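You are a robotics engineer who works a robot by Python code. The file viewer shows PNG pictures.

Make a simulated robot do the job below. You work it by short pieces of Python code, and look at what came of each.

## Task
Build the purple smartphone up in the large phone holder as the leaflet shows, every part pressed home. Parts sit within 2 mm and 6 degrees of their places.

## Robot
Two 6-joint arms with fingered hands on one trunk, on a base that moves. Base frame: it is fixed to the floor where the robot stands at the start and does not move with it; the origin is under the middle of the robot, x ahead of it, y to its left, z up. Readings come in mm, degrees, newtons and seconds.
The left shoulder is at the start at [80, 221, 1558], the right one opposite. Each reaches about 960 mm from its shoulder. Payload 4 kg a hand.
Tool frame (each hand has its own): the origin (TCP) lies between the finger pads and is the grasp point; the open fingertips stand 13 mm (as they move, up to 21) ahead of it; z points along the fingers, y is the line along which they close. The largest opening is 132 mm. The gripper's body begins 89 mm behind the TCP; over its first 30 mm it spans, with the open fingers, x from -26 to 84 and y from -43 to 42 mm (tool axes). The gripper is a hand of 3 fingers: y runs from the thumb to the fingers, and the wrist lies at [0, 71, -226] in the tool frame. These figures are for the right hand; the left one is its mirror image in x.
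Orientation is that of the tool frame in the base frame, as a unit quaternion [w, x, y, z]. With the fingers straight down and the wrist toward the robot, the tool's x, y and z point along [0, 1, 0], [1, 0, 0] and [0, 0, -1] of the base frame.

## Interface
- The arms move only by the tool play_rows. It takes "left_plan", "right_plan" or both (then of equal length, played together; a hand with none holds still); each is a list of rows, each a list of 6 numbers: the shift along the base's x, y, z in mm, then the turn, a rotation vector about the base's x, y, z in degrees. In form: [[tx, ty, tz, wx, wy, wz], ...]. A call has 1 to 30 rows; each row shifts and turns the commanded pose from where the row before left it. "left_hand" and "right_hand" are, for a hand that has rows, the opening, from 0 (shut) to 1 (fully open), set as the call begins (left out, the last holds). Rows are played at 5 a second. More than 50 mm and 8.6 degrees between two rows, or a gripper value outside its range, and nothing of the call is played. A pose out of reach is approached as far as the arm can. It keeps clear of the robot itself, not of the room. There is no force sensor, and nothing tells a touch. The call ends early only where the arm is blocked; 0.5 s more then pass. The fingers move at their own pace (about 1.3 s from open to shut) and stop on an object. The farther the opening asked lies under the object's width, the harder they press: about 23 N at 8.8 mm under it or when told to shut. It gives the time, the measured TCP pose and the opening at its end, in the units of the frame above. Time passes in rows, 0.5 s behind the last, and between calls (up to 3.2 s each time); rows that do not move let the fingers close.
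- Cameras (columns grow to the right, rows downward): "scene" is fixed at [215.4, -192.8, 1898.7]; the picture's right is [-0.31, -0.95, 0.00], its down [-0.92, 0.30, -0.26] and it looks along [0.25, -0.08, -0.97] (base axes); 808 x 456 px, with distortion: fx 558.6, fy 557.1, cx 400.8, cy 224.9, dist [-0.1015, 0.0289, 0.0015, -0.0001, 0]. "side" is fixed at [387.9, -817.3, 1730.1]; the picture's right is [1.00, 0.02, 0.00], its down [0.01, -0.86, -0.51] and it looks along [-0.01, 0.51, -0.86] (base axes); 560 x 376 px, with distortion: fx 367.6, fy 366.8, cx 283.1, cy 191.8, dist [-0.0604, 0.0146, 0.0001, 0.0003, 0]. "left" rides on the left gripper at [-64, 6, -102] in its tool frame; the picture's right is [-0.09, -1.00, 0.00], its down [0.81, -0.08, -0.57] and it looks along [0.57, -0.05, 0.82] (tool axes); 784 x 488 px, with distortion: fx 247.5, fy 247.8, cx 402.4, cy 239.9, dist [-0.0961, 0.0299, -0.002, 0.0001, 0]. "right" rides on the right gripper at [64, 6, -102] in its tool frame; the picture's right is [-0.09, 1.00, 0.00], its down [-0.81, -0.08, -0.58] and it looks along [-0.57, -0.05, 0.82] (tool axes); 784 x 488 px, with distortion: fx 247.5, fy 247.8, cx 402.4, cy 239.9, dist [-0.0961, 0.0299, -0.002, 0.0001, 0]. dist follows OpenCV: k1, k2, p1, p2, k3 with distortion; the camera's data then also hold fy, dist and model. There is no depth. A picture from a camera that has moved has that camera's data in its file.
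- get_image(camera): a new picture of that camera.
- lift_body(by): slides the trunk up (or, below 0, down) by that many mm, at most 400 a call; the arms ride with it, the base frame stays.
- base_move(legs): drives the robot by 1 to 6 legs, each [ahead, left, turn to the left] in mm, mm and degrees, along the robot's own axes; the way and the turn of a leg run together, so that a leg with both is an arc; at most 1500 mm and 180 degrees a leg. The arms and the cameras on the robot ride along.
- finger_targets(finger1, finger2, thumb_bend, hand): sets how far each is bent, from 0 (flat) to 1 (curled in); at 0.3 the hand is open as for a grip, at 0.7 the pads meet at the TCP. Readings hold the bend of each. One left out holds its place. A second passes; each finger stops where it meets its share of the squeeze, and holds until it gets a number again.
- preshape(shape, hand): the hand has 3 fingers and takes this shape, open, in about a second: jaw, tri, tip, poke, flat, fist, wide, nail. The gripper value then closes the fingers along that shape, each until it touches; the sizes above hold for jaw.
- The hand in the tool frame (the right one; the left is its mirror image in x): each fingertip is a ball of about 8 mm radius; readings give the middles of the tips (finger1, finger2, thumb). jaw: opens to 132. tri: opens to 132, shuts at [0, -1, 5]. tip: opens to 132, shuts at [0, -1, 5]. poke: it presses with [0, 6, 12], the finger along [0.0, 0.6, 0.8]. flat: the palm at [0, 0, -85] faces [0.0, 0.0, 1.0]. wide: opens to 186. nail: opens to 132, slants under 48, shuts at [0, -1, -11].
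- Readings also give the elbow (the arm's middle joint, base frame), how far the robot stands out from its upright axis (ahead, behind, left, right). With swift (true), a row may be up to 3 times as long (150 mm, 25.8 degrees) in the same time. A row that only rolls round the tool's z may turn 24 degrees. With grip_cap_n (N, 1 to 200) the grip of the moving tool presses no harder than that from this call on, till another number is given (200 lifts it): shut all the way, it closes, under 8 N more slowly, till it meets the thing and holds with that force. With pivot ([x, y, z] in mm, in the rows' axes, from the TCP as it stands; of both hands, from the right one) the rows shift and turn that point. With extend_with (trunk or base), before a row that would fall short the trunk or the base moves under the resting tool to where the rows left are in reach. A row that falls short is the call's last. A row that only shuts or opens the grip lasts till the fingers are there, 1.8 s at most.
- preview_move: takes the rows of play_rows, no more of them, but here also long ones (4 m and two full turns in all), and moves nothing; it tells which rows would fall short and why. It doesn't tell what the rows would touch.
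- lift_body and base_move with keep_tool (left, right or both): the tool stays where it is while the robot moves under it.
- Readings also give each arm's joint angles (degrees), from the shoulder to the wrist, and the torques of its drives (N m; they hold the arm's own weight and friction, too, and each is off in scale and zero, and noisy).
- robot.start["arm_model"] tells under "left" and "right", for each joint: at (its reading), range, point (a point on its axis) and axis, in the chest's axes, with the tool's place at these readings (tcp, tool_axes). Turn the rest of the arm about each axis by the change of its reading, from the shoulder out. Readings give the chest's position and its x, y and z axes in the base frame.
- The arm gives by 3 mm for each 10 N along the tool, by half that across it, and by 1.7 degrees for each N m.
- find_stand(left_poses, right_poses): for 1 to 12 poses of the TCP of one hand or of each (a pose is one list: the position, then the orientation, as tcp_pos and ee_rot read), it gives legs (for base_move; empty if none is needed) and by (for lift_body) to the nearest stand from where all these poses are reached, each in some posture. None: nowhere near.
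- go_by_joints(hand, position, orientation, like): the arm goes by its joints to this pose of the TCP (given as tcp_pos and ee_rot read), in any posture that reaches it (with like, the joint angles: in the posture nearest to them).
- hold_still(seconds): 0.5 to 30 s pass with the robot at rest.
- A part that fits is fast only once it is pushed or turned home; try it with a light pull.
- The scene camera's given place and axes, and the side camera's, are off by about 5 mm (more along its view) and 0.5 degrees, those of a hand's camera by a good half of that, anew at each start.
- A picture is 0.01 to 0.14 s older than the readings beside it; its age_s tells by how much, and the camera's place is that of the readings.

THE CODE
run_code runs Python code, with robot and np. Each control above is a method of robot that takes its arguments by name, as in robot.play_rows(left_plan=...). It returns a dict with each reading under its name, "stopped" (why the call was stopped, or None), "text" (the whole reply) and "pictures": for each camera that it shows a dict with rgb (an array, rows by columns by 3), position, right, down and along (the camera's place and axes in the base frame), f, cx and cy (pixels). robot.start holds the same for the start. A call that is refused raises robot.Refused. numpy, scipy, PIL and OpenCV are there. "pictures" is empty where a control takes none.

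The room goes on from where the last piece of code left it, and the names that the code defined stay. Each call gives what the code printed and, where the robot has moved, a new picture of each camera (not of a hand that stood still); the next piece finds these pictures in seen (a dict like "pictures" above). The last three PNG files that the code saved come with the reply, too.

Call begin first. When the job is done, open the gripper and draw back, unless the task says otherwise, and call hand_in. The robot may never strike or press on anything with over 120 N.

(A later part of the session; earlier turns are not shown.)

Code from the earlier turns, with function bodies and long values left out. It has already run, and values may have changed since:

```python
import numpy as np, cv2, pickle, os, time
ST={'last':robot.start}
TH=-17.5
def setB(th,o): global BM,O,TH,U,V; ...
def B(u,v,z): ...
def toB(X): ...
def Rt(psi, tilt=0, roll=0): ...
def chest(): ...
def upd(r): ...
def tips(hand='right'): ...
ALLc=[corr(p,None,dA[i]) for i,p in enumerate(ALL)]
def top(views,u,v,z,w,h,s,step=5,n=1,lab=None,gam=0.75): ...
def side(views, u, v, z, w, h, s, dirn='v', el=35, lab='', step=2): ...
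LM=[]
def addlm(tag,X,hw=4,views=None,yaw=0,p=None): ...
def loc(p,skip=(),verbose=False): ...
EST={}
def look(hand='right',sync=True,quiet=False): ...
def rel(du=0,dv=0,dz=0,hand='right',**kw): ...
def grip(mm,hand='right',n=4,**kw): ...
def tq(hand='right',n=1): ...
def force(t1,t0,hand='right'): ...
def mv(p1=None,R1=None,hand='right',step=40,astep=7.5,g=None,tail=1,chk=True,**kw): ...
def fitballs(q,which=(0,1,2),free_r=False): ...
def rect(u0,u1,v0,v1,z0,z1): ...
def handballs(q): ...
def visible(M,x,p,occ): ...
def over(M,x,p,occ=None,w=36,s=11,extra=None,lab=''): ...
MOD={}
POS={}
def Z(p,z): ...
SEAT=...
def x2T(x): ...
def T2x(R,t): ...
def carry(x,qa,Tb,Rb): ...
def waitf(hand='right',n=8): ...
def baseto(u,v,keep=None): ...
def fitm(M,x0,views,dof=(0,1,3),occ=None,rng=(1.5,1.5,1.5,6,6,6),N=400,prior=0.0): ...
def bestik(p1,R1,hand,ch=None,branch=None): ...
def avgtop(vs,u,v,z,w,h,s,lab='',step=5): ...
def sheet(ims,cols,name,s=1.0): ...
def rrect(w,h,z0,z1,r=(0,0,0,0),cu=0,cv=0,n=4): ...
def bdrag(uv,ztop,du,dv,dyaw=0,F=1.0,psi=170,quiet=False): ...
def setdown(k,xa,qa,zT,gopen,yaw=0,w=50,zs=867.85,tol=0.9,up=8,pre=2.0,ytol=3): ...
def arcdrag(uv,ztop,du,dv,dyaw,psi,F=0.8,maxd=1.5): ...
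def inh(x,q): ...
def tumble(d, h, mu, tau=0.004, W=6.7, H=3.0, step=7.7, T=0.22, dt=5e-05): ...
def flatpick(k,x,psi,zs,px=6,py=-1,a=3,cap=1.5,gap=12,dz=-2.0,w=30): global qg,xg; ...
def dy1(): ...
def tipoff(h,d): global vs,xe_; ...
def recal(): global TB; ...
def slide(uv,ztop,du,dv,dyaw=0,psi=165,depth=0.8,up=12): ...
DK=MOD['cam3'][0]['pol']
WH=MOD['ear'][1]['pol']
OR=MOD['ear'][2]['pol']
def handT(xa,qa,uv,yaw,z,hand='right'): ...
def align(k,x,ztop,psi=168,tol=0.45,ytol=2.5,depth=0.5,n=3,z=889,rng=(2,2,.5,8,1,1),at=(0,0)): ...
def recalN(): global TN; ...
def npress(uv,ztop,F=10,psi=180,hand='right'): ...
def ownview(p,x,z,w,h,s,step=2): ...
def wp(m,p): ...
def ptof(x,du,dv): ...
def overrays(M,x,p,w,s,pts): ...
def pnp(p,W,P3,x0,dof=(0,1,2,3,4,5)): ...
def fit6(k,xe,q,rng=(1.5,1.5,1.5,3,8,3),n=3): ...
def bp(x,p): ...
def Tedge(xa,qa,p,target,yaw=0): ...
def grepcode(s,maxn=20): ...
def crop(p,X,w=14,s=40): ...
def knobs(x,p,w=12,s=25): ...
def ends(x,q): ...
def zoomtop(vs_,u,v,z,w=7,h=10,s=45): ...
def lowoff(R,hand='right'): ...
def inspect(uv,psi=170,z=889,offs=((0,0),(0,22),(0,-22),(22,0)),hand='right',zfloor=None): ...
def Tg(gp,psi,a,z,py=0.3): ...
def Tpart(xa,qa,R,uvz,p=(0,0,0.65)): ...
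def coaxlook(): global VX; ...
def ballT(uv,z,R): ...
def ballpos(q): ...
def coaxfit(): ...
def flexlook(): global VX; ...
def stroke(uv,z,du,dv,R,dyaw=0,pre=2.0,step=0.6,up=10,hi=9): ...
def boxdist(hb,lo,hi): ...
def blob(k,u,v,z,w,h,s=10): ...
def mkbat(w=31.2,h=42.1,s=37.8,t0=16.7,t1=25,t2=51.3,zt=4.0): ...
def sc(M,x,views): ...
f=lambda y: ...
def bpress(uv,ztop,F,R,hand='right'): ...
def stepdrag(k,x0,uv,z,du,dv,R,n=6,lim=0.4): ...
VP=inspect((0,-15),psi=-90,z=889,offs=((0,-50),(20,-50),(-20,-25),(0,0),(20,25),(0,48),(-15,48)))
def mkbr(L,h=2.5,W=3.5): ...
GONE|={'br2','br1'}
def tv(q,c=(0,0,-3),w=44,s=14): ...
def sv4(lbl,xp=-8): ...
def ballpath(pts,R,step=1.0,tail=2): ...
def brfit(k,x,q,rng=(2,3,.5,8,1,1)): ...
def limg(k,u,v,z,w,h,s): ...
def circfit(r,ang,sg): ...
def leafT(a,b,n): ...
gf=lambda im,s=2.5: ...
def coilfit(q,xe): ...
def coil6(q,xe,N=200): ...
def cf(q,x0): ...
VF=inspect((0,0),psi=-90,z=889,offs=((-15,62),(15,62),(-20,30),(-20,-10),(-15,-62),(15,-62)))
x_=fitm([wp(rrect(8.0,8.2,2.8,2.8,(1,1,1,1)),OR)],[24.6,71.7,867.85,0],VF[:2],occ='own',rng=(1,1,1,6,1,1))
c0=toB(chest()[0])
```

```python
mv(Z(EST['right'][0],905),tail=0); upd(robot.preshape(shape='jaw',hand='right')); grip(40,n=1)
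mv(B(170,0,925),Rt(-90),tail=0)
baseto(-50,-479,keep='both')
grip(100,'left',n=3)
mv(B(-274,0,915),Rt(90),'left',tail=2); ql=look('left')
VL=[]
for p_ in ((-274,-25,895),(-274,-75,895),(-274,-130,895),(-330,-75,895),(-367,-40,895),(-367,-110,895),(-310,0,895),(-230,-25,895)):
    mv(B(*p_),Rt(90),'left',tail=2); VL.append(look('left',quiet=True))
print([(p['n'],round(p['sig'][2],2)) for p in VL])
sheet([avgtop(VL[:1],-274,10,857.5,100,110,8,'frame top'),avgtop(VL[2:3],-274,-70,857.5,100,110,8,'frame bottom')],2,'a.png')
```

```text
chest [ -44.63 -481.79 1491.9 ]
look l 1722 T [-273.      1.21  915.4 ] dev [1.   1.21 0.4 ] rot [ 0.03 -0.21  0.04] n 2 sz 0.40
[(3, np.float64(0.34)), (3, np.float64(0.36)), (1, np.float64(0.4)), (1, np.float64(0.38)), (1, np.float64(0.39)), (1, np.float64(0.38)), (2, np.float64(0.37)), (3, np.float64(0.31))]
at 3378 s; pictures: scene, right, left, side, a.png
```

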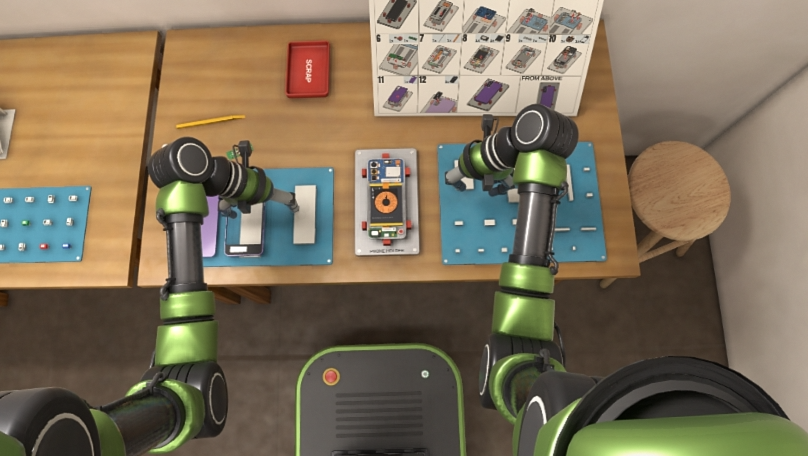

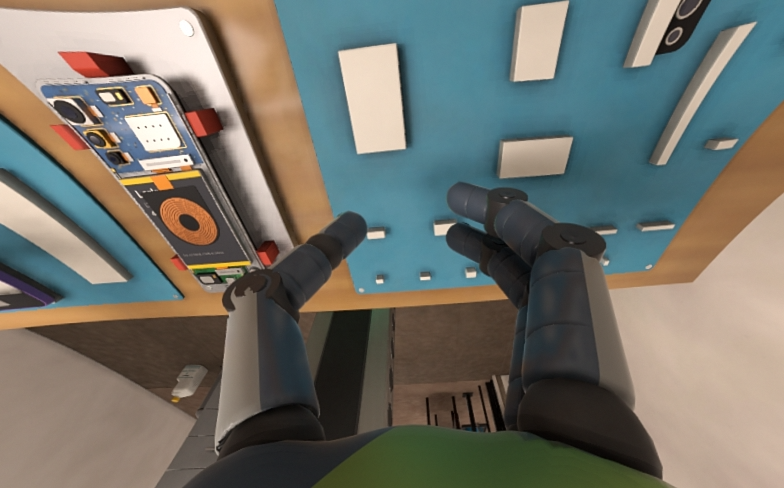

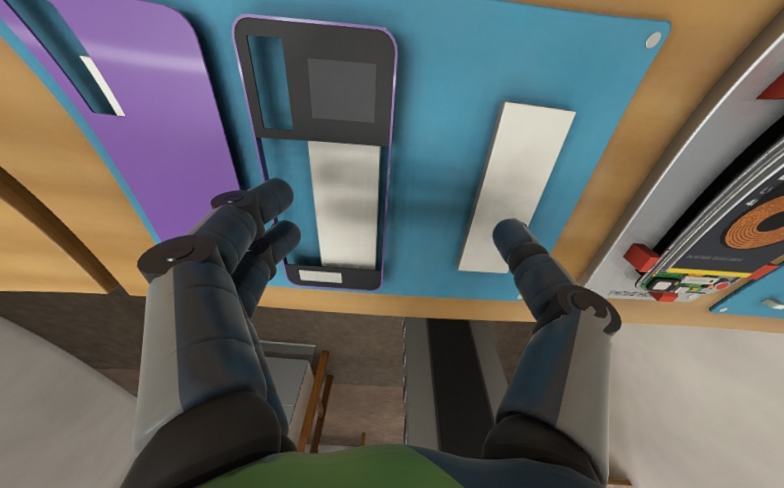

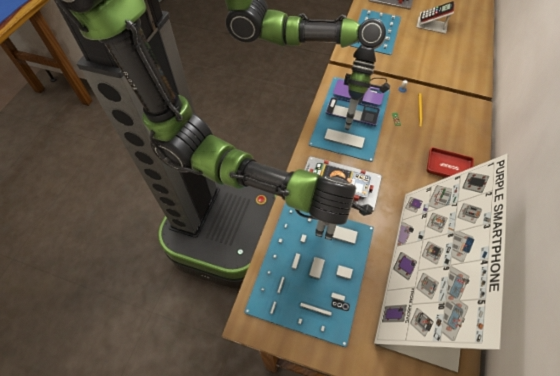

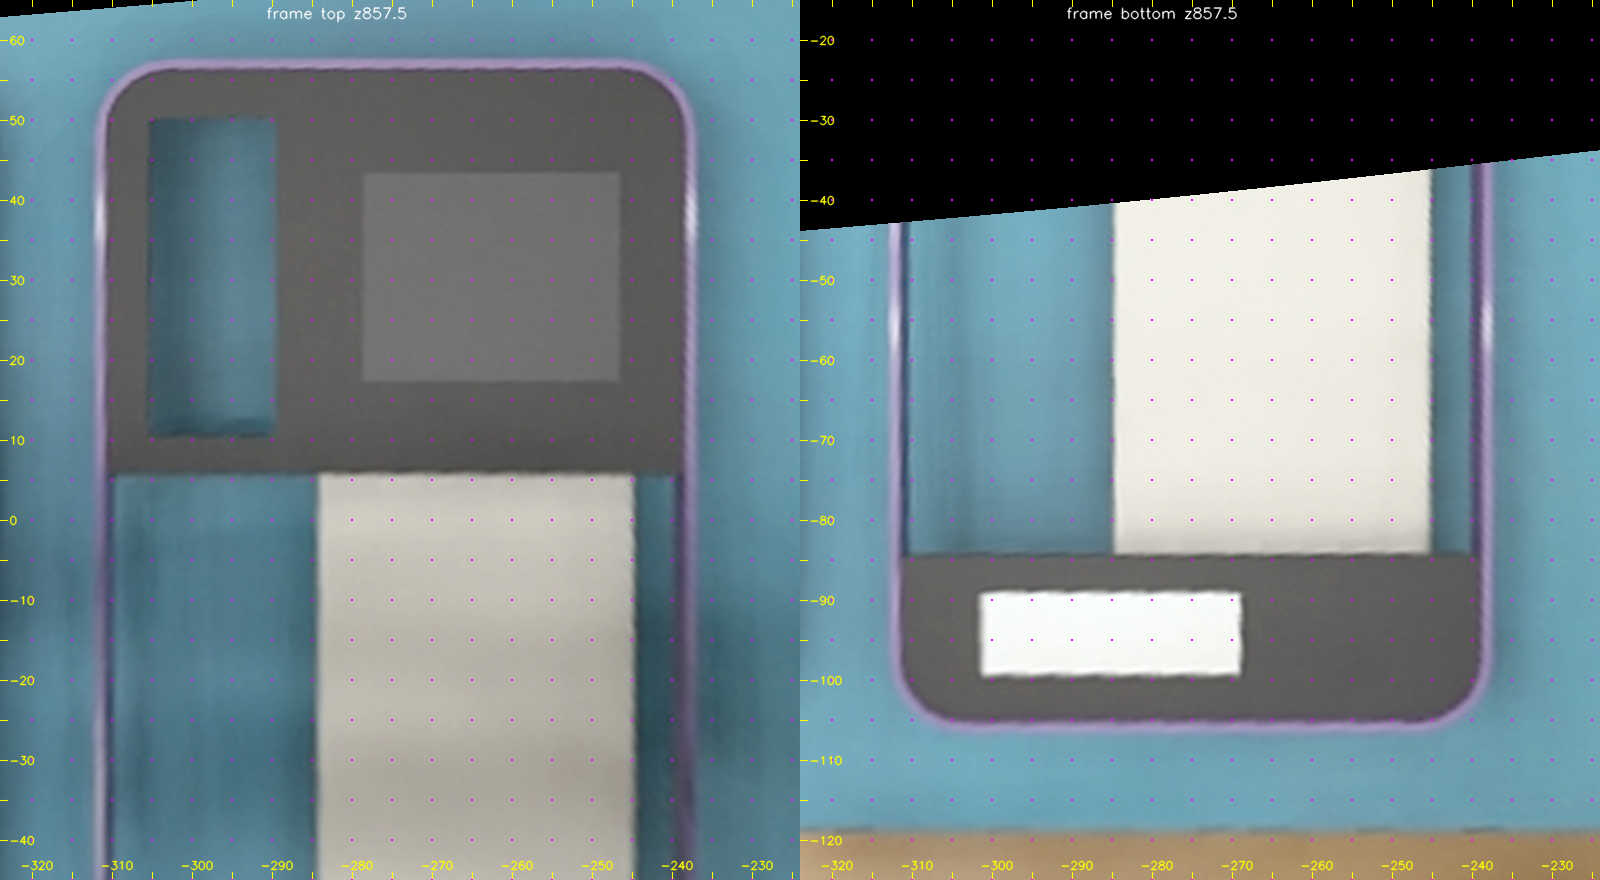

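```python
PU=np.array([0.45,0.25,0.85]); PU/=np.linalg.norm(PU)
def mkfr(y):
    w,h,r,a0,a1,b0,b1,c0,c1,d0,d1,e0,e1,zp,zl=y
    top_=rrect(2*w,h-e1,zp,zp,(0,0,r,r),0,(h+e1)/2,n=5); bot=rrect(2*w,h+e0,zp,zp,(r,r,0,0),0,(e0-h)/2,n=5)
    return [wp(top_,DK),wp(bot,DK),wp(rect(a0,a1,b0,b1,zl,zl),WH),wp(rect(c0,c1,d0,d1,zl,zl),WH)]
y0=np.array([36.1,80.6,8,-26.3,6.2,-75,-64.6,-4.3,28,42,68,-59.8,30.2,5.6,5.7])
xf=np.array([-274.6,-24.3,851.9,0,0,0]); VV=[VL[i] for i in (0,1,2,3,6,7)]; y=y0.copy(); xs=[xf.copy() for p in VV]
def prepS(M,x,p): return visible(M,x,p,handballs(p))
for it in range(3):
    M=mkfr(y); xs=[fitm(M,x_,[p],dof=(0,1,2,3),occ='own',rng=(1,1,1,.5,1,1),N=40 if it==0 else 1) for x_,p in zip(xs,VV)]; print(np.round(np.mean(xs,0),2),np.round(np.std(xs,0),2))
    zm=np.mean([x_[2] for x_ in xs])-851.9; 
    def f(yy): 
        M=mkfr(yy); return -np.mean([sc(M,x_,[p]) for x_,p in zip(xs,VV)])
    for j in range(len(y)):
        ds=np.arange(-.45,.46,.15); v_=[f(y+np.eye(len(y))[j]*d) for d in ds]; pp=np.polyfit(ds,v_,2); y[j]+=np.clip(-pp[1]/2/pp[0],-.45,.45) if pp[0]>0 else ds[np.argmin(v_)]
    print(np.round(y,2),f(y))
MOD['frame']=mkfr(y); yfr=y.copy()
for x_ in xs: print(np.round(x_[:4],2))
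sheet([over(MOD['frame'],xs[i],VV[i],handballs(VV[i]),w=190,s=4.9) for i in (0,1)],2,'a.png')
```

```text
[-274.53  -24.52  852.2    -0.02    0.      0.  ] [0.3  0.29 0.36 0.05 0.   0.  ]
[ 36.17  80.69   8.04 -26.14   6.21 -74.99 -64.51  -4.02  27.9   41.98  67.56 -59.54  30.05   5.57   5.71] -0.8296456445892373
[-274.52  -24.53  852.14   -0.02    0.      0.  ] [0.25 0.25 0.18 0.06 0.   0.  ]
[ 36.19  80.7    8.04 -26.21   6.21 -74.96 -64.46  -4.02  27.92  41.93  67.7  -59.46  29.99   5.57   5.75] -0.833500770183553
[-274.53  -24.55  852.12   -0.02    0.      0.  ] [0.26 0.22 0.14 0.06 0.   0.  ]
[ 36.19  80.72   8.04 -26.21   6.2  -74.93 -64.42  -4.01  27.92  41.91  67.7  -59.44  29.97   5.56   5.77] -0.8348893622320713
[-274.62  -24.31  852.19   -0.06]
[-274.38  -25.01  851.98    0.09]
[-275.01  -24.48  852.37   -0.11]
[-274.55  -24.57  852.13   -0.  ]
[-274.19  -24.42  851.92   -0.04]
[-274.41  -24.51  852.14    0.01]
at 3378 s; pictures: a.png
```

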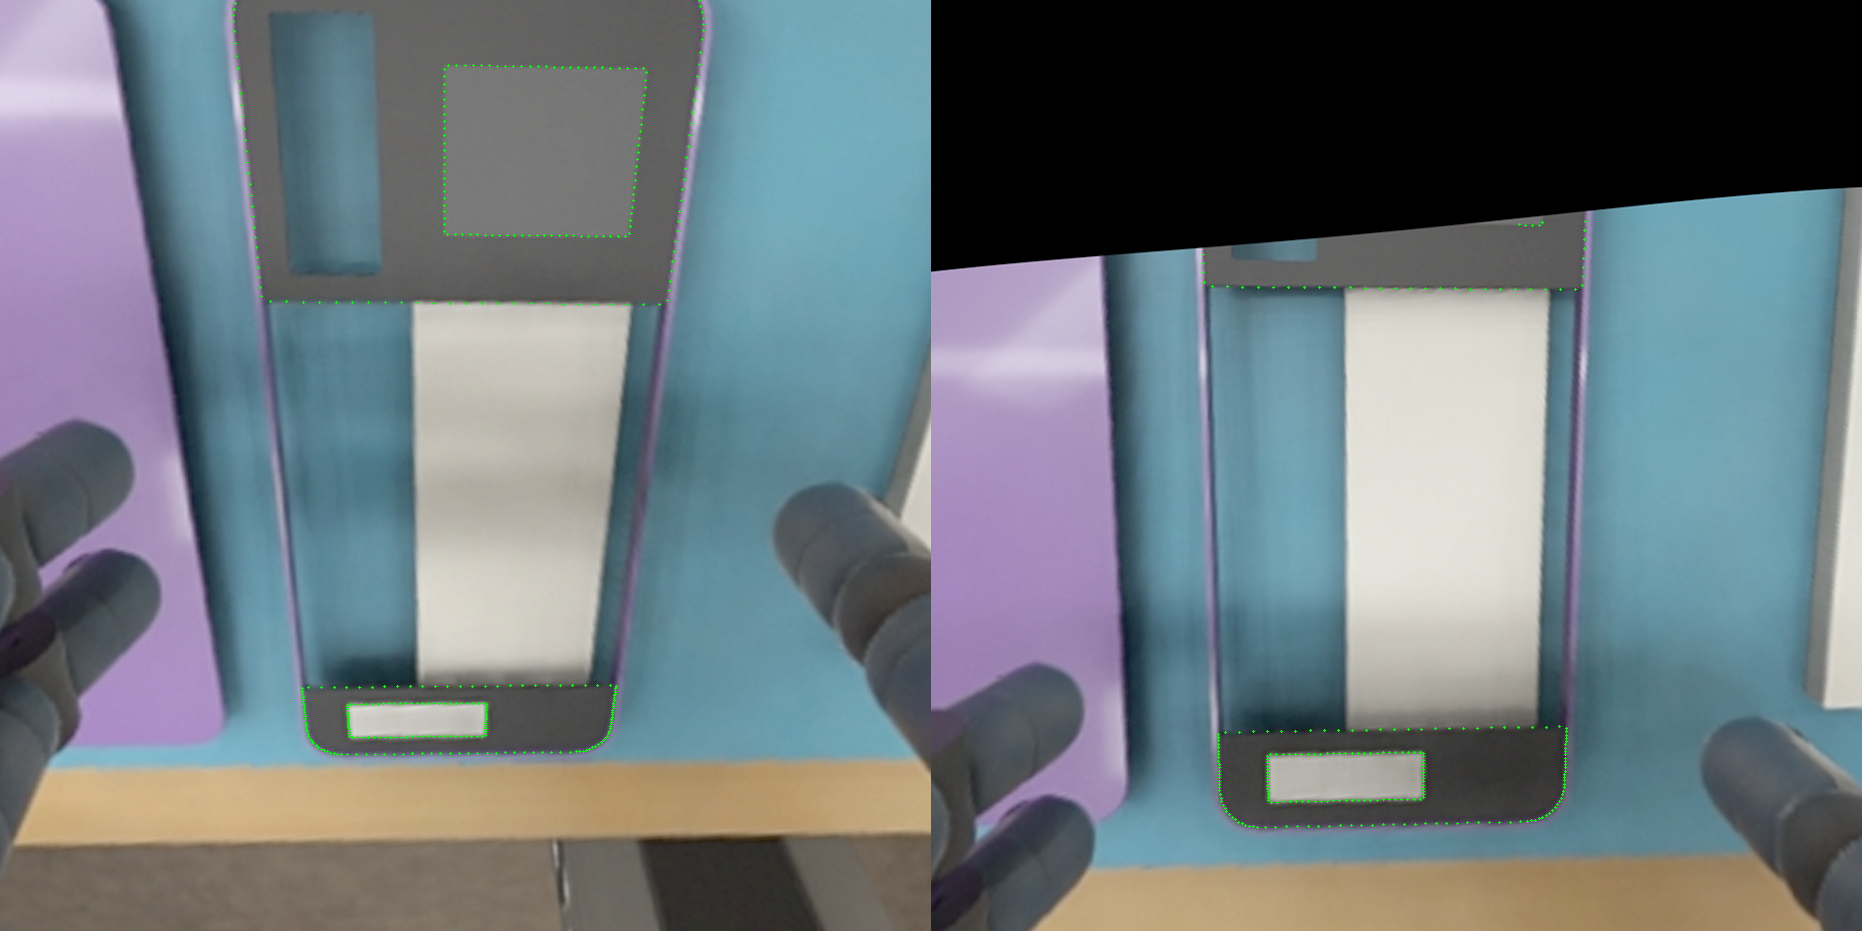

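```python
POS['frame']=np.array([-274.5,-24.55,852.1,0,0,0]); SEAT['frame']=np.array([0.6,-0.2,866.8,0])
sheet([avgtop(VL[4:5],-367,0,853.3,100,130,7,'cover'),avgtop(VL[5:6],-367,-70,853.3,100,100,7,'cover'),avgtop(VL[3:4],-322,-20,853.3,60,60,10,'gap',2)],3,'a.png')
```

```text
at 3378 s; pictures: a.png
```

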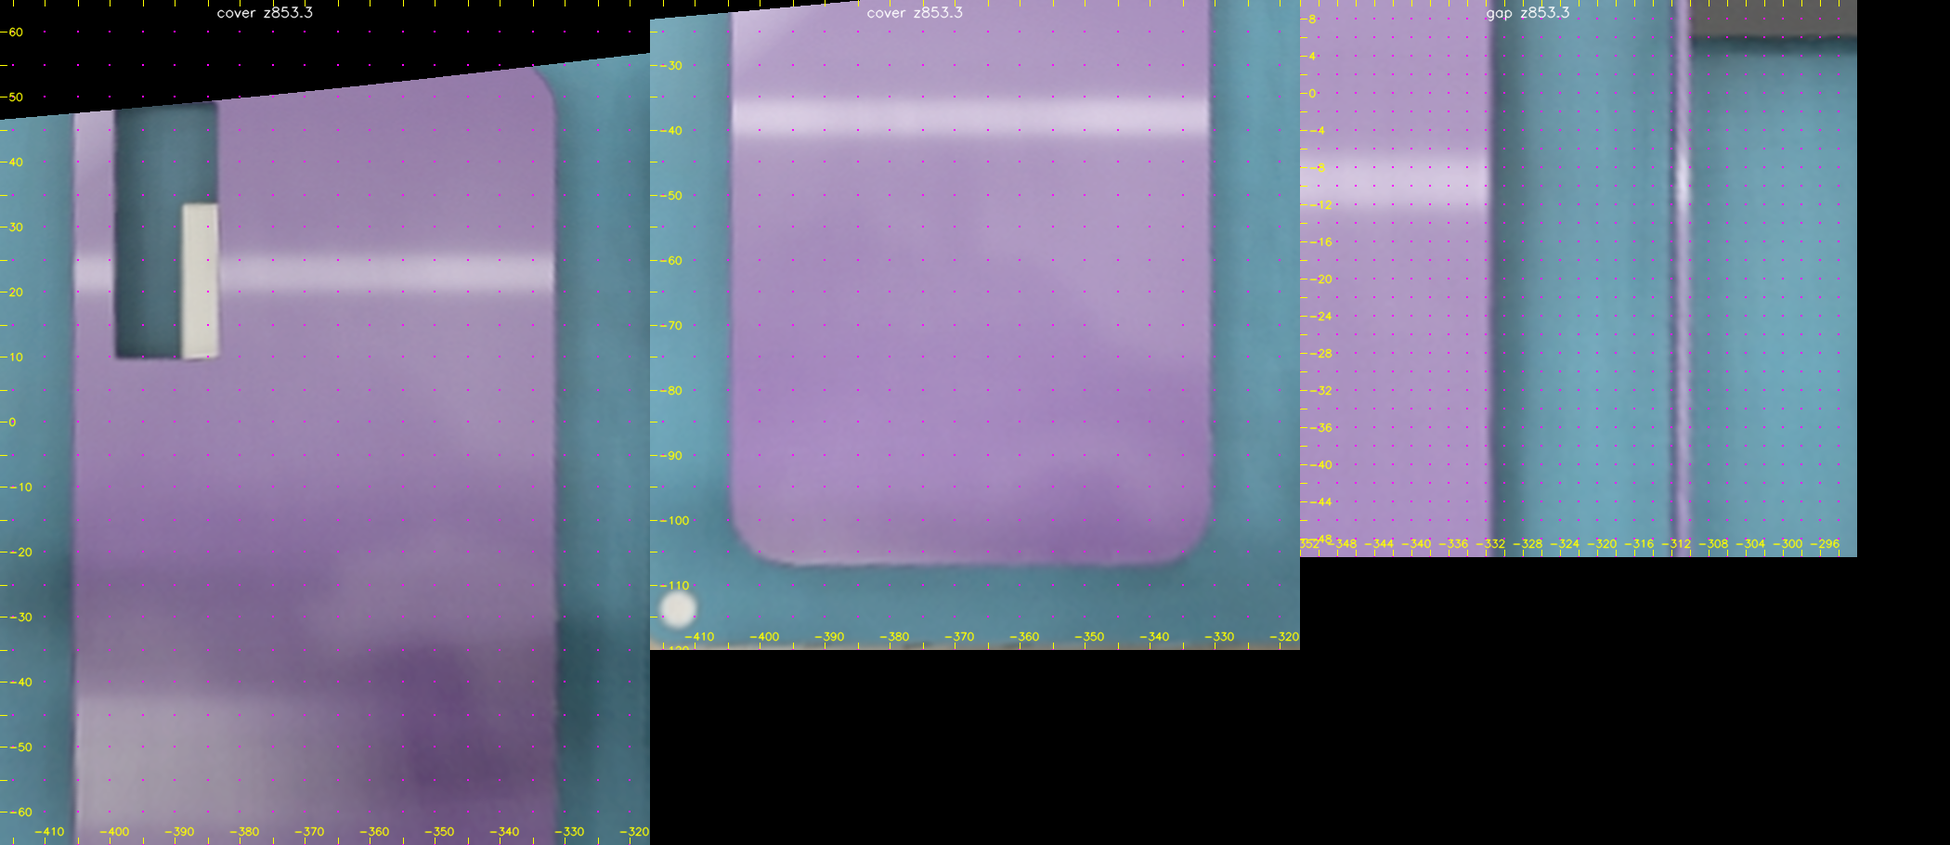

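```python
RL9=Rt(90); grip(78,'left',n=4); tips('left')
def frfit(vs,x0,dof=(0,1,2,3),rng=(1.5,1.5,1,1,1,1),N=100): return fitm(MOD['frame'],x0,vs,dof=dof,occ='own',rng=rng,N=N)
mv(B(-274,-16,880),RL9,'left',tail=2); ql=look('left')
for z_ in (876,874):
    xf=frfit([ql],POS['frame']); print(xf,fitm.score); mv(B(xf[0]+0.5,xf[1]+8,z_+xf[2]-852.1),RL9,'left',step=5,tail=2); ql=look('left')
xf=frfit([ql],xf); fitballs(ql); print(xf,ql['ft'],ql['fw'])
sheet([over(MOD['frame'],xf,ql,handballs(ql),w=160,s=6)],1,'a.png')
```

```text
jaw 78.2 [[-12.1, 47.7, 4.6], [11.7, 46.9, 5.1], [1.0, -46.2, 5.1]] [0.47, 0.46, 0.46]
look l 1731 T [-273.86  -17.25  879.18] dev [ 0.14 -1.25 -0.82] rot [ 0.07 -0.22  0.27] n 1 sz 0.35
[-274.48  -24.66  851.89    0.05    0.      0.  ] (0.79, 424)
look l 1732 T [-274.38  -16.15  875.99] dev [-0.39  0.51  0.2 ] rot [ 0.02 -0.26 -0.2 ] n 1 sz 0.34
[-274.91  -24.57  851.81    0.09    0.      0.  ] (0.79, 424)
look l 1733 T [-274.52  -17.38  872.91] dev [-0.11 -0.8  -0.81] rot [-0.07  0.38 -0.31] n 0 sz 0.55
[-274.95  -24.74  851.06   -0.01    0.      0.  ] [[-12.    47.1    4.75]
 [ 12.    47.4    6.1 ]
 [  0.   -47.4    4.25]] [[-321.58   -5.13  868.46]
 [-322.02  -29.13  867.14]
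 [-227.15  -17.64  868.34]]
at 3382 s; pictures: scene, left, side, a.png
```

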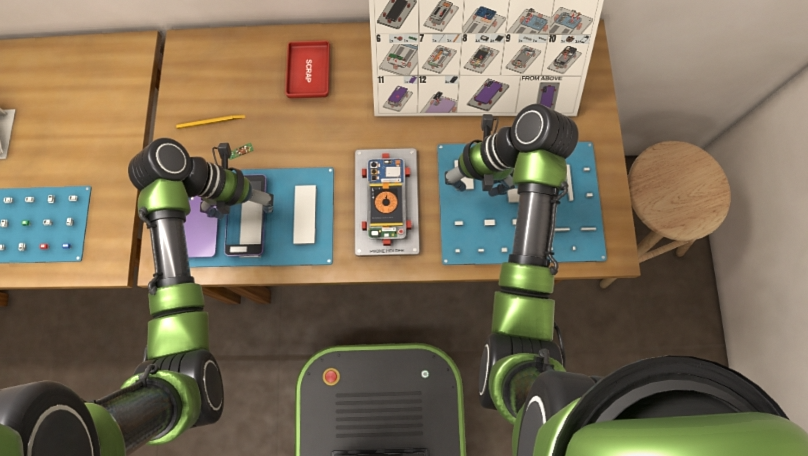

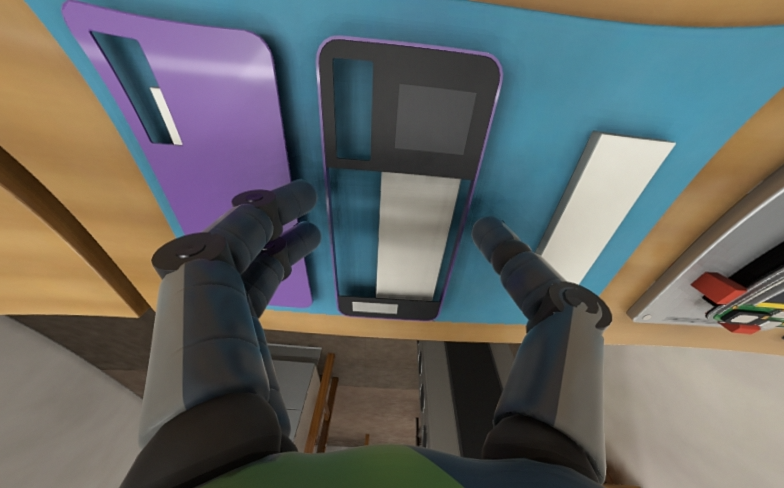

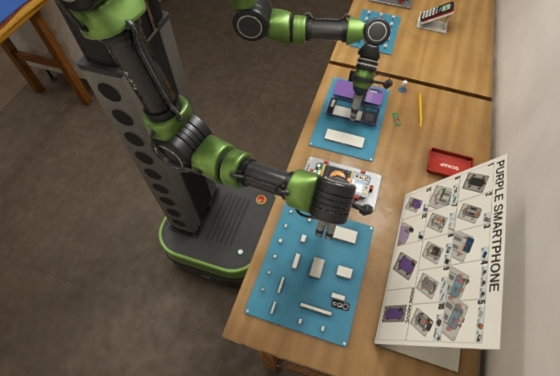

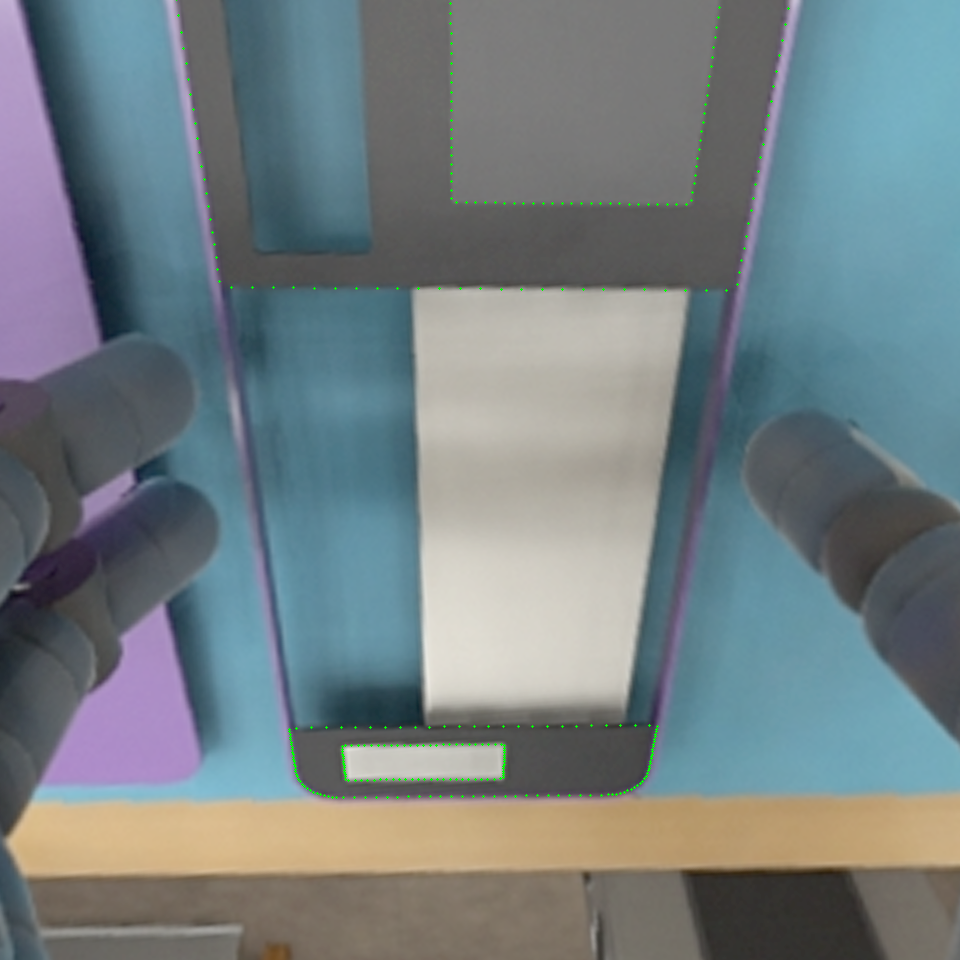

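```python
def relfr(dz_,du=0.9):
    global ql,xf
    mv(B(xf[0]+du,xf[1]+8,xf[2]+dz_),RL9,'left',step=2.5,tail=2); ql=look('left',quiet=True); xf=frfit([ql],xf); print('rel',np.round(toB(ql['T'])-xf[:3],2),np.round(xf[:4],2),fitm.score)
relfr(16); relfr(12); t0=tq('left'); relfr(7.6); print(force(tq('left'),t0,'left'))
grip(60,'left',n=8,grip_cap_n=6); waitf('left'); ql=look('left'); xg=frfit([ql],xf,dof=(0,1,2,3,4,5),rng=(1,1,1,1,1,1)); print(np.round(xg,2),np.round(toB(ql['T'])-xg[:3],2),fitm.score); qg=ql
rel(dz=4,hand='left',step=1.3,tail=2); ql=look('left'); xh=frfit([ql],carry(xg,qg,ql['T'],ql['R']),dof=(0,1,2,3,4,5),rng=(1,1,1.5,1,3,2),N=200); print(np.round(xh,2),np.round(toB(ql['T'])-xh[:3],2),fitm.score); tips('left')
sheet([over(MOD['frame'],xh,ql,handballs(ql),w=200,s=4.8)],1,'a.png')
```

```text
rel [ 0.37  8.01 16.03] [-275.05  -24.67  852.14    0.12] (0.78, 424)
rel [ 1.06  8.33 11.88] [-274.5   -24.62  852.09    0.06] (0.79, 424)
rel [1.24 8.02 8.14] [-274.93  -25.34  851.54    0.02] (0.78, 424)
[-0.49  0.08  0.2 ]
jaw 71.1 [[-11.4, 43.3, 5.3], [12.3, 42.9, 6.1], [-0.3, -44.6, 3.4]] [0.49, 0.48, 0.48]
look l 1737 T [-272.84  -16.67  859.06] dev [ 0.85  0.65 -0.62] rot [ 0.01  0.   -0.01] n 0 sz 0.55
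[-272.79  -24.62  851.92   -0.2     0.18   -0.37] [-0.05  7.95  7.15] (0.78, 424)
look l 1738 T [-273.23  -16.82  863.32] dev [-0.39 -0.15  0.26] rot [ 0.05 -0.06  0.05] n 1 sz 0.33
[-273.2   -24.76  856.23   -0.16    0.18   -0.75] [-0.03  7.94  7.09] (0.78, 424)
jaw 71.1 [[-11.4, 43.3, 5.3], [12.3, 42.9, 6.1], [-0.3, -44.6, 3.4]] [0.49, 0.48, 0.48]
at 3389 s; pictures: scene, left, side, a.png
```

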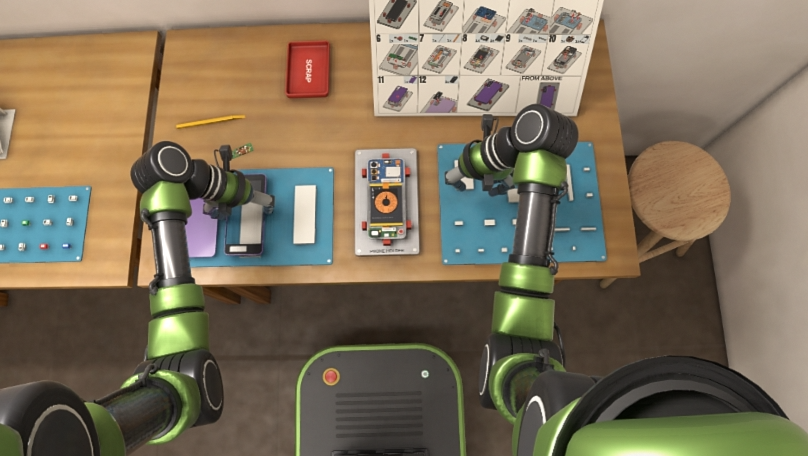

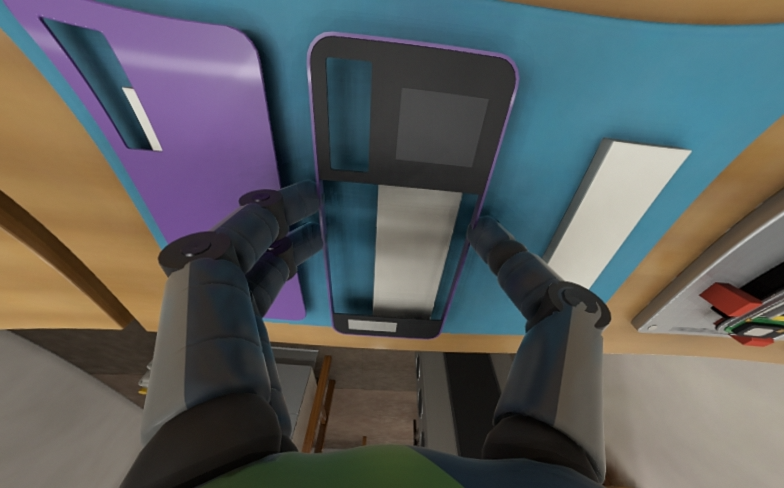

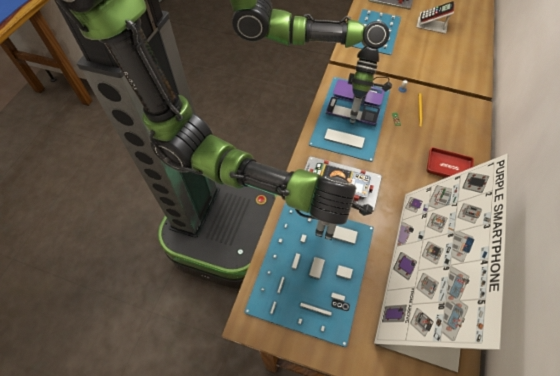

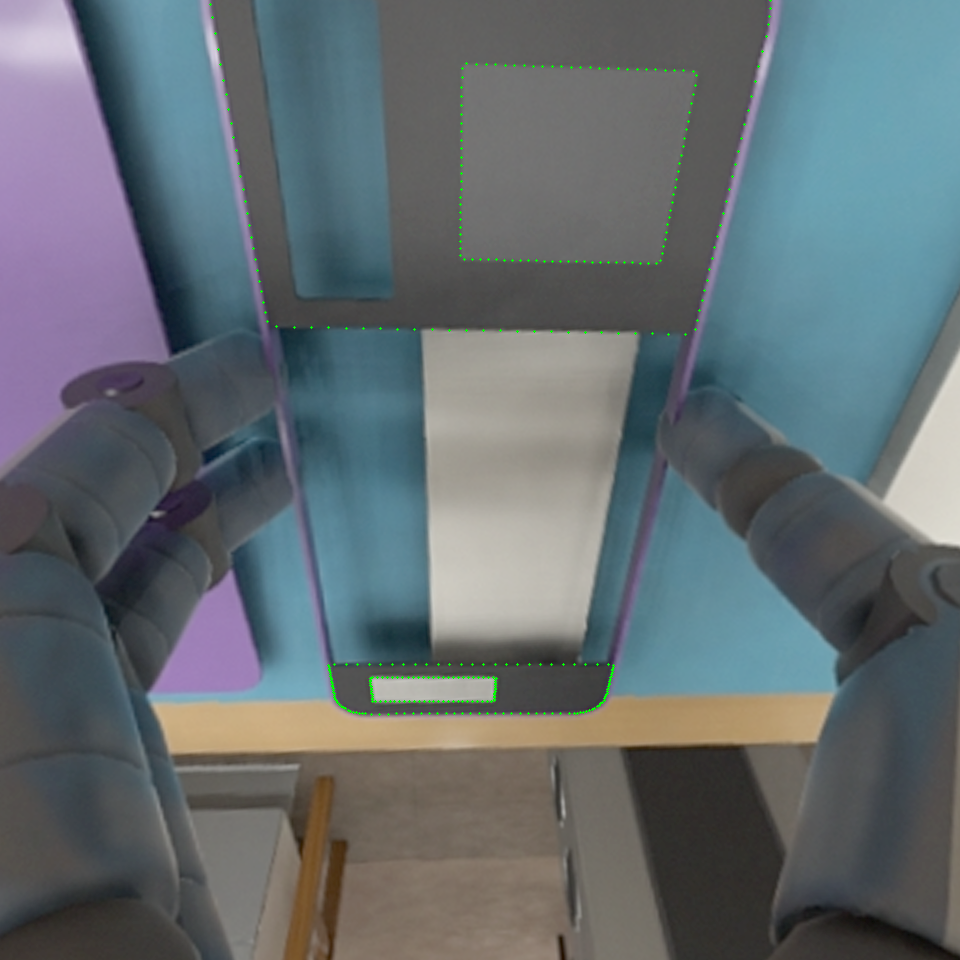

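```python
n0=len(LM); AV=list(VF)+list(VP)
addlm('coilS',B(0.6,-11.1,872.0),10,VF); addlm('coilS',B(0.2,20,871.7),9,VF); addlm('coilS',B(-27,21,871.3),4,VF); addlm('coilS',B(-15,-42,871.3),5,VF); addlm('coilS',B(8,-42,871.3),5,VF)
print(len(LM)-n0)
sheet([top(AV,u_,v_,868,26,26,18,2) for u_,v_ in ((-42,54),(43,54),(0.6,86),(-42,-54),(43,-54),(0.6,-87))],3,'b.png')
qa=ql; xa=xh.copy()
rel(dz=34,hand='left',step=8,tail=0)
T1,Rr=handT(xa,qa,(0.6,-0.2),0,894,hand='left'); mv(T1,Rr,'left',step=20,tail=2); ql=look('left')
xh=frfit([ql],carry(xa,qa,ql['T'],ql['R']),dof=(0,1,2,3,4,5),rng=(1,1,1,1,1.5,1.5),N=100); print(np.round(xh,2),np.round(toB(ql['T'])-xh[:3],2),fitm.score); tips('left')
mv(B(150,-10,885),Rt(-90),tail=2); qr=look()
xr=frfit([qr],xh,dof=(0,1,2,3,4,5),rng=(1,1,1,1,1.5,1.5),N=100); print(np.round(xr,2),fitm.score)
sheet([over(MOD['frame'],xh,p,handballs(p),w=210,s=4.6) for p in (ql,qr)],2,'a.png')
```

```text
5
look l 1739 T [ -0.37   7.48 895.25] dev [-0.92 -0.26  1.25] rot [-0.13  0.09 -0.19] n 6 sz 0.13
[ -0.35  -0.43 888.13  -0.19   0.16  -0.42] [-0.02  7.9   7.11] (0.78, 424)
jaw 71.1 [[-11.4, 43.3, 5.3], [12.3, 42.9, 6.1], [-0.3, -44.6, 3.4]] [0.49, 0.48, 0.48]
look r 1740 T [150.1  -11.38 883.95] dev [ 0.1  -1.38 -1.05] rot [ 0.16  0.12 -0.05] n 5 sz 0.12
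[ -2.2   -0.94 887.11   0.19  -0.2   -0.35] (0.66, 279)
at 3396 s; pictures: scene, right, left, side, b.png, a.png
```

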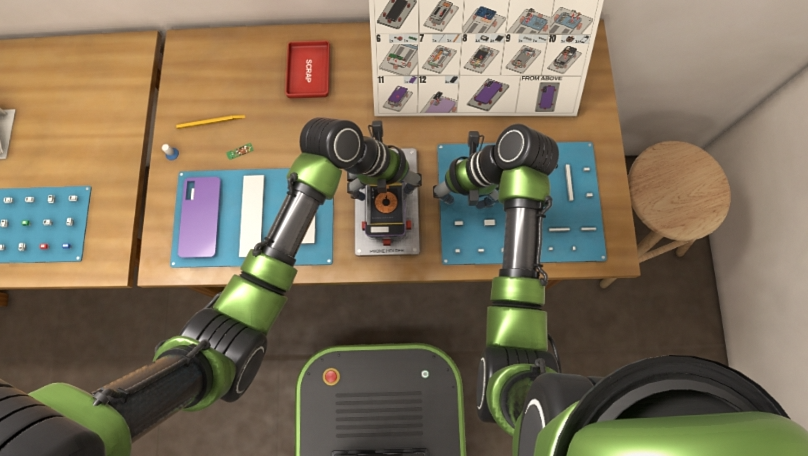

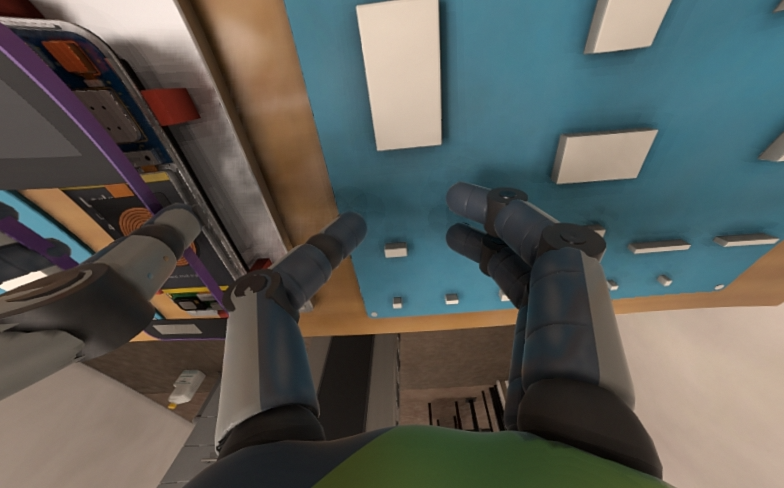

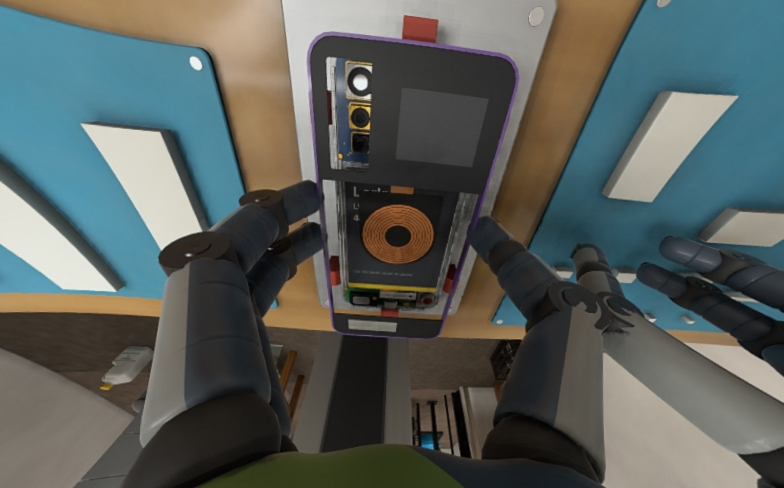

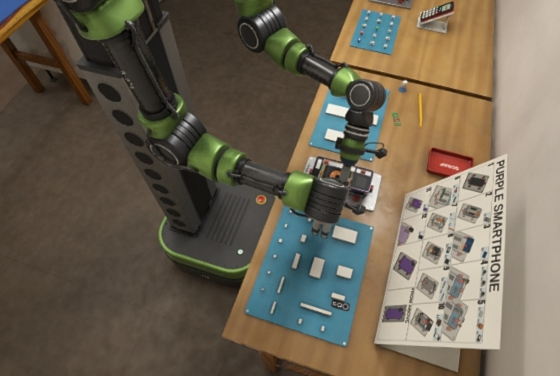

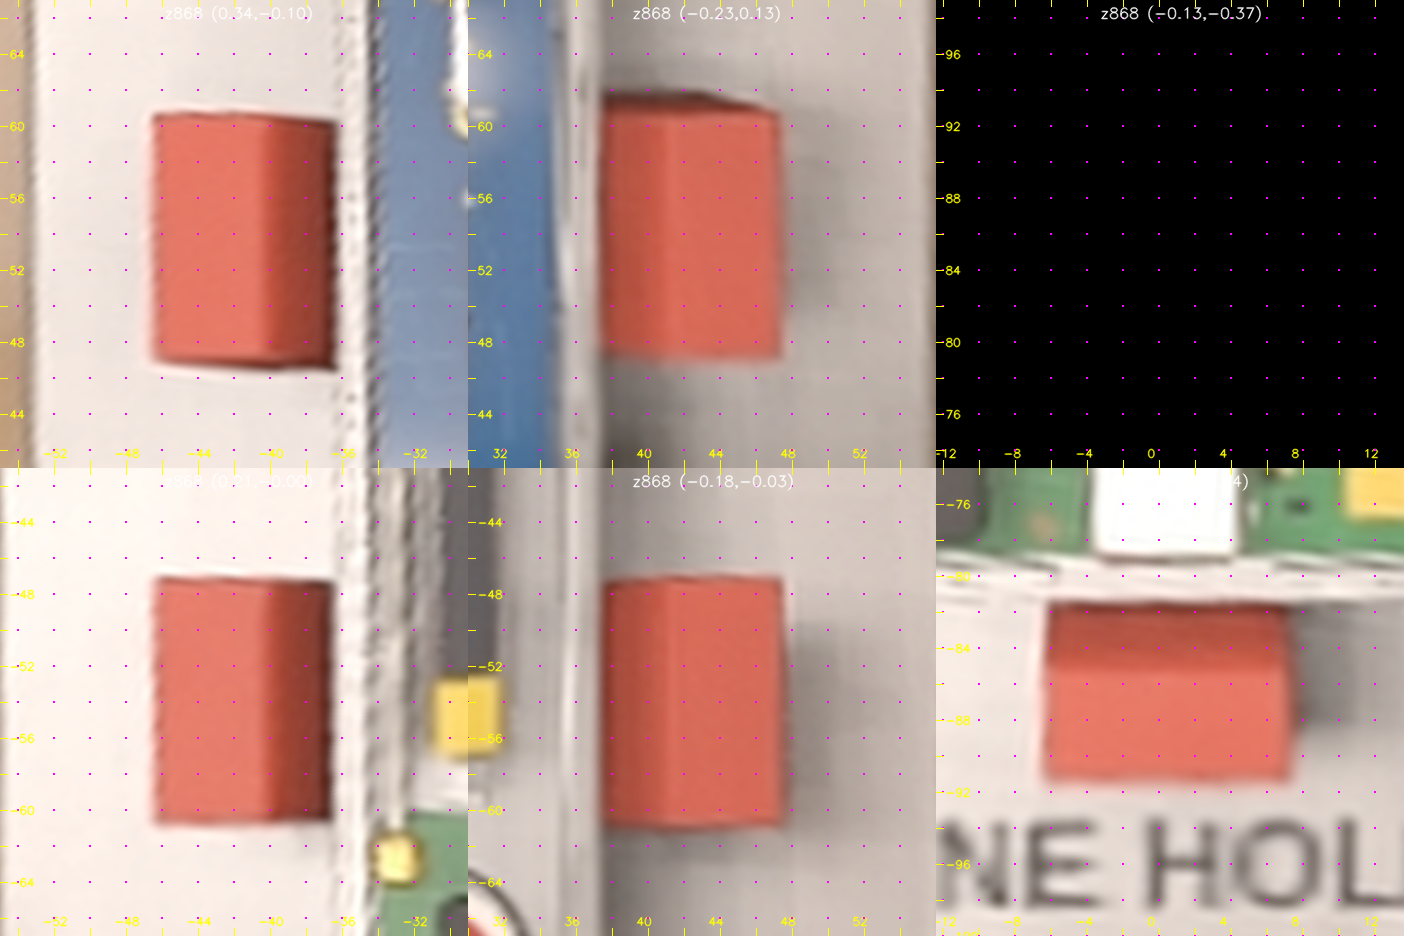

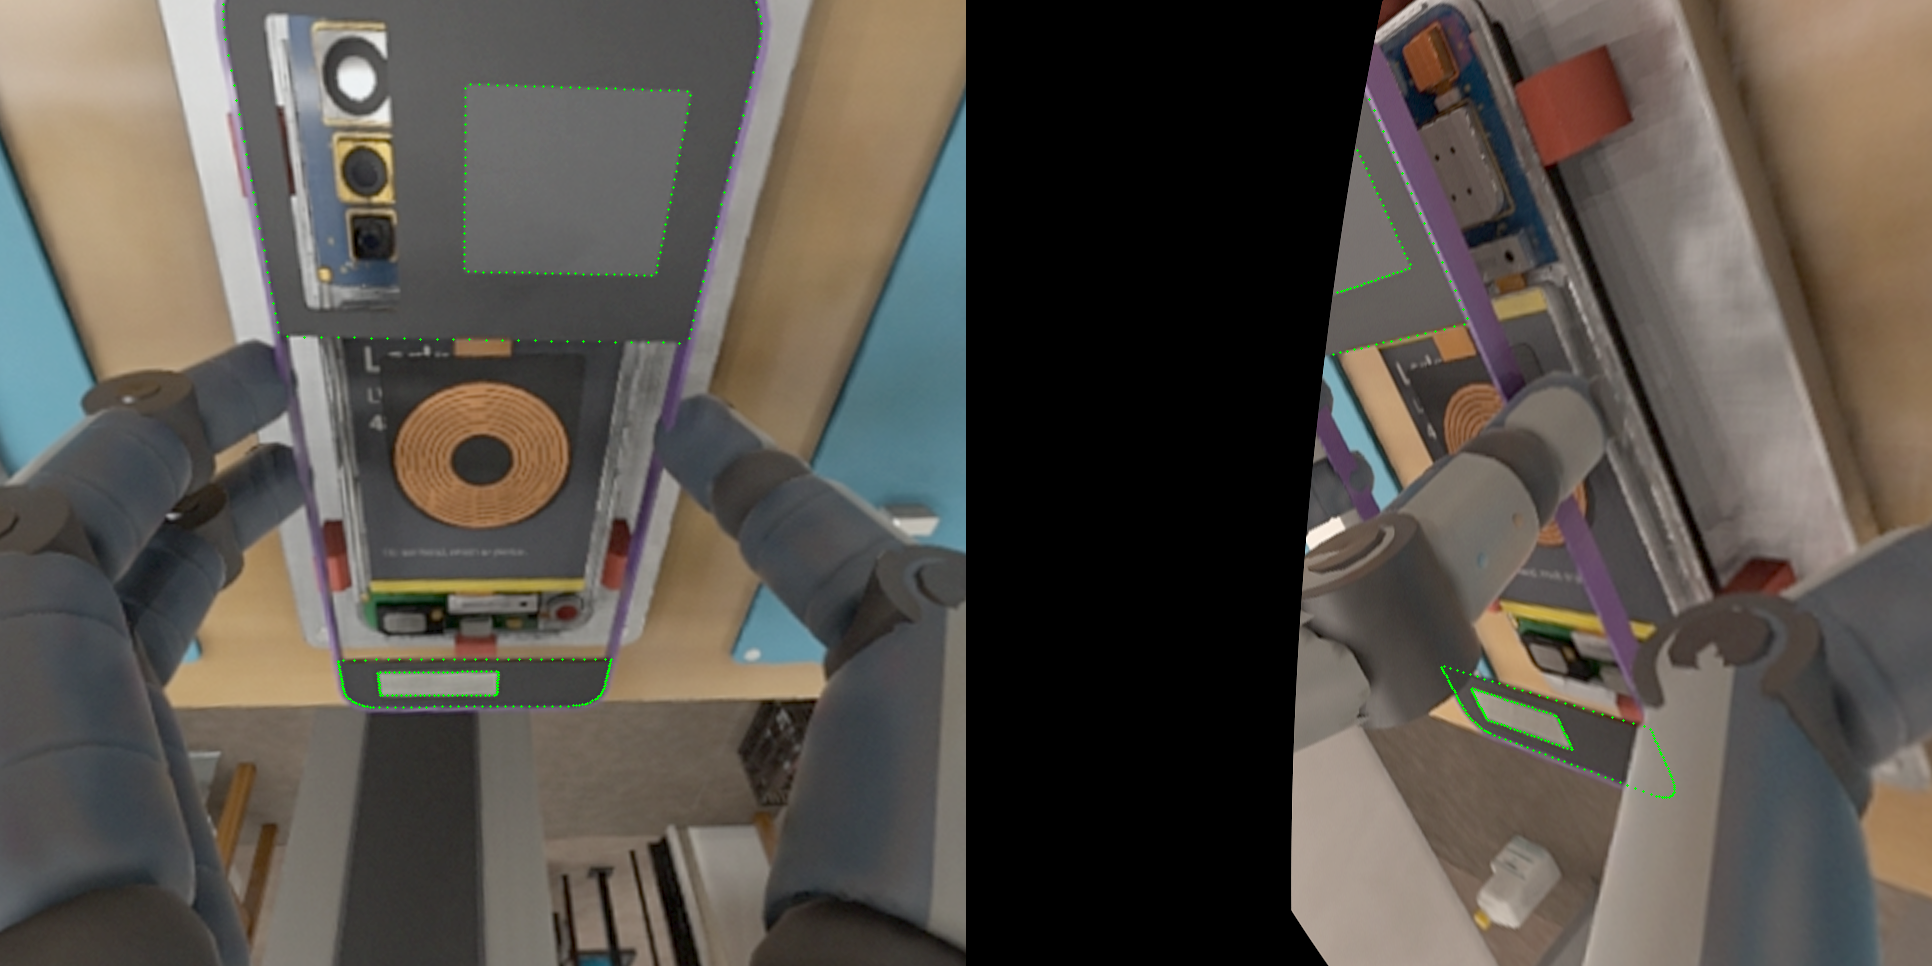

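```python
IH=(ql['R'].T@x2T(xh)[0],ql['R'].T@(x2T(xh)[1]-ql['T']))
def heldx(q,IH): return T2x(q['R']@IH[0],q['T']+q['R']@IH[1])
def handfor2(x,IH): Rp,t=x2T(np.array(x,float)); R=Rp@IH[0].T; return t-R@IH[1],R
def servoL(xt,IH,n=5,tol=0.2,atol=0.13,step=3):
    global ql
    for i in range(n):
        T,R=handfor2(xt,IH); mv(T,R,'left',step=step,tail=2); ql=look('left',quiet=True); x=heldx(ql,IH); e=x-np.array(xt); print('  ',np.round(x,2),ql['n'])
        if np.abs(e[:2]).max()<tol and abs(e[3])<atol and abs(e[2])<0.6: break
    return x
xt=np.array([0.55,-0.15,876,0,0,0.])
x=servoL(xt,IH,n=3,tol=0.4,atol=0.25)
xt[2]=870.3; x=servoL(xt,IH,n=7,step=1.5)
xh=frfit([ql],x,dof=(0,1,2,3,4,5),rng=(1,1,1,1,1.5,1.5),N=30); print(np.round(xh,2),fitm.score); qr=look(quiet=True); _=loc(ql,GONE,verbose=True)
sheet([over(MOD['frame'],xh,p,handballs(p),w=220,s=4.4) for p in (ql,qr)],2,'a.png')
```

```text
[ -0.26   0.3  875.79  -0.15  -0.44   0.16] 8
   [  0.54   0.25 876.07   0.28   0.2   -0.22] 8
   [  0.75   0.22 876.09   0.22   0.3   -0.16] 8
   [ -0.11  -0.7  870.22  -0.29  -0.31   0.37] 8
   [  0.92  -0.66 869.77  -0.25   0.11  -0.07] 7
   [  0.64   0.3  870.91   0.2    0.07  -0.09] 7
   [  0.16   0.33 870.25   0.18   0.04  -0.08] 7
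   [  0.52  -0.88 870.45  -0.31  -0.03   0.02] 7
   [  1.09   0.16 869.68   0.2   -0.07   0.01] 7
   [  0.52  -0.87 871.01   0.23  -0.01   0.  ] 7
[  0.53  -0.88 871.05   0.24  -0.07   0.02] (0.77, 424)
[('Rnl', 0.4), ('Lfr', 0.2), ('coilS', 0.4), ('coilS', 0.1), ('coilS', 0.1), ('coilS', 0.1), ('coilS', 0.2)]
at 3405 s; pictures: scene, left, side, a.png
```

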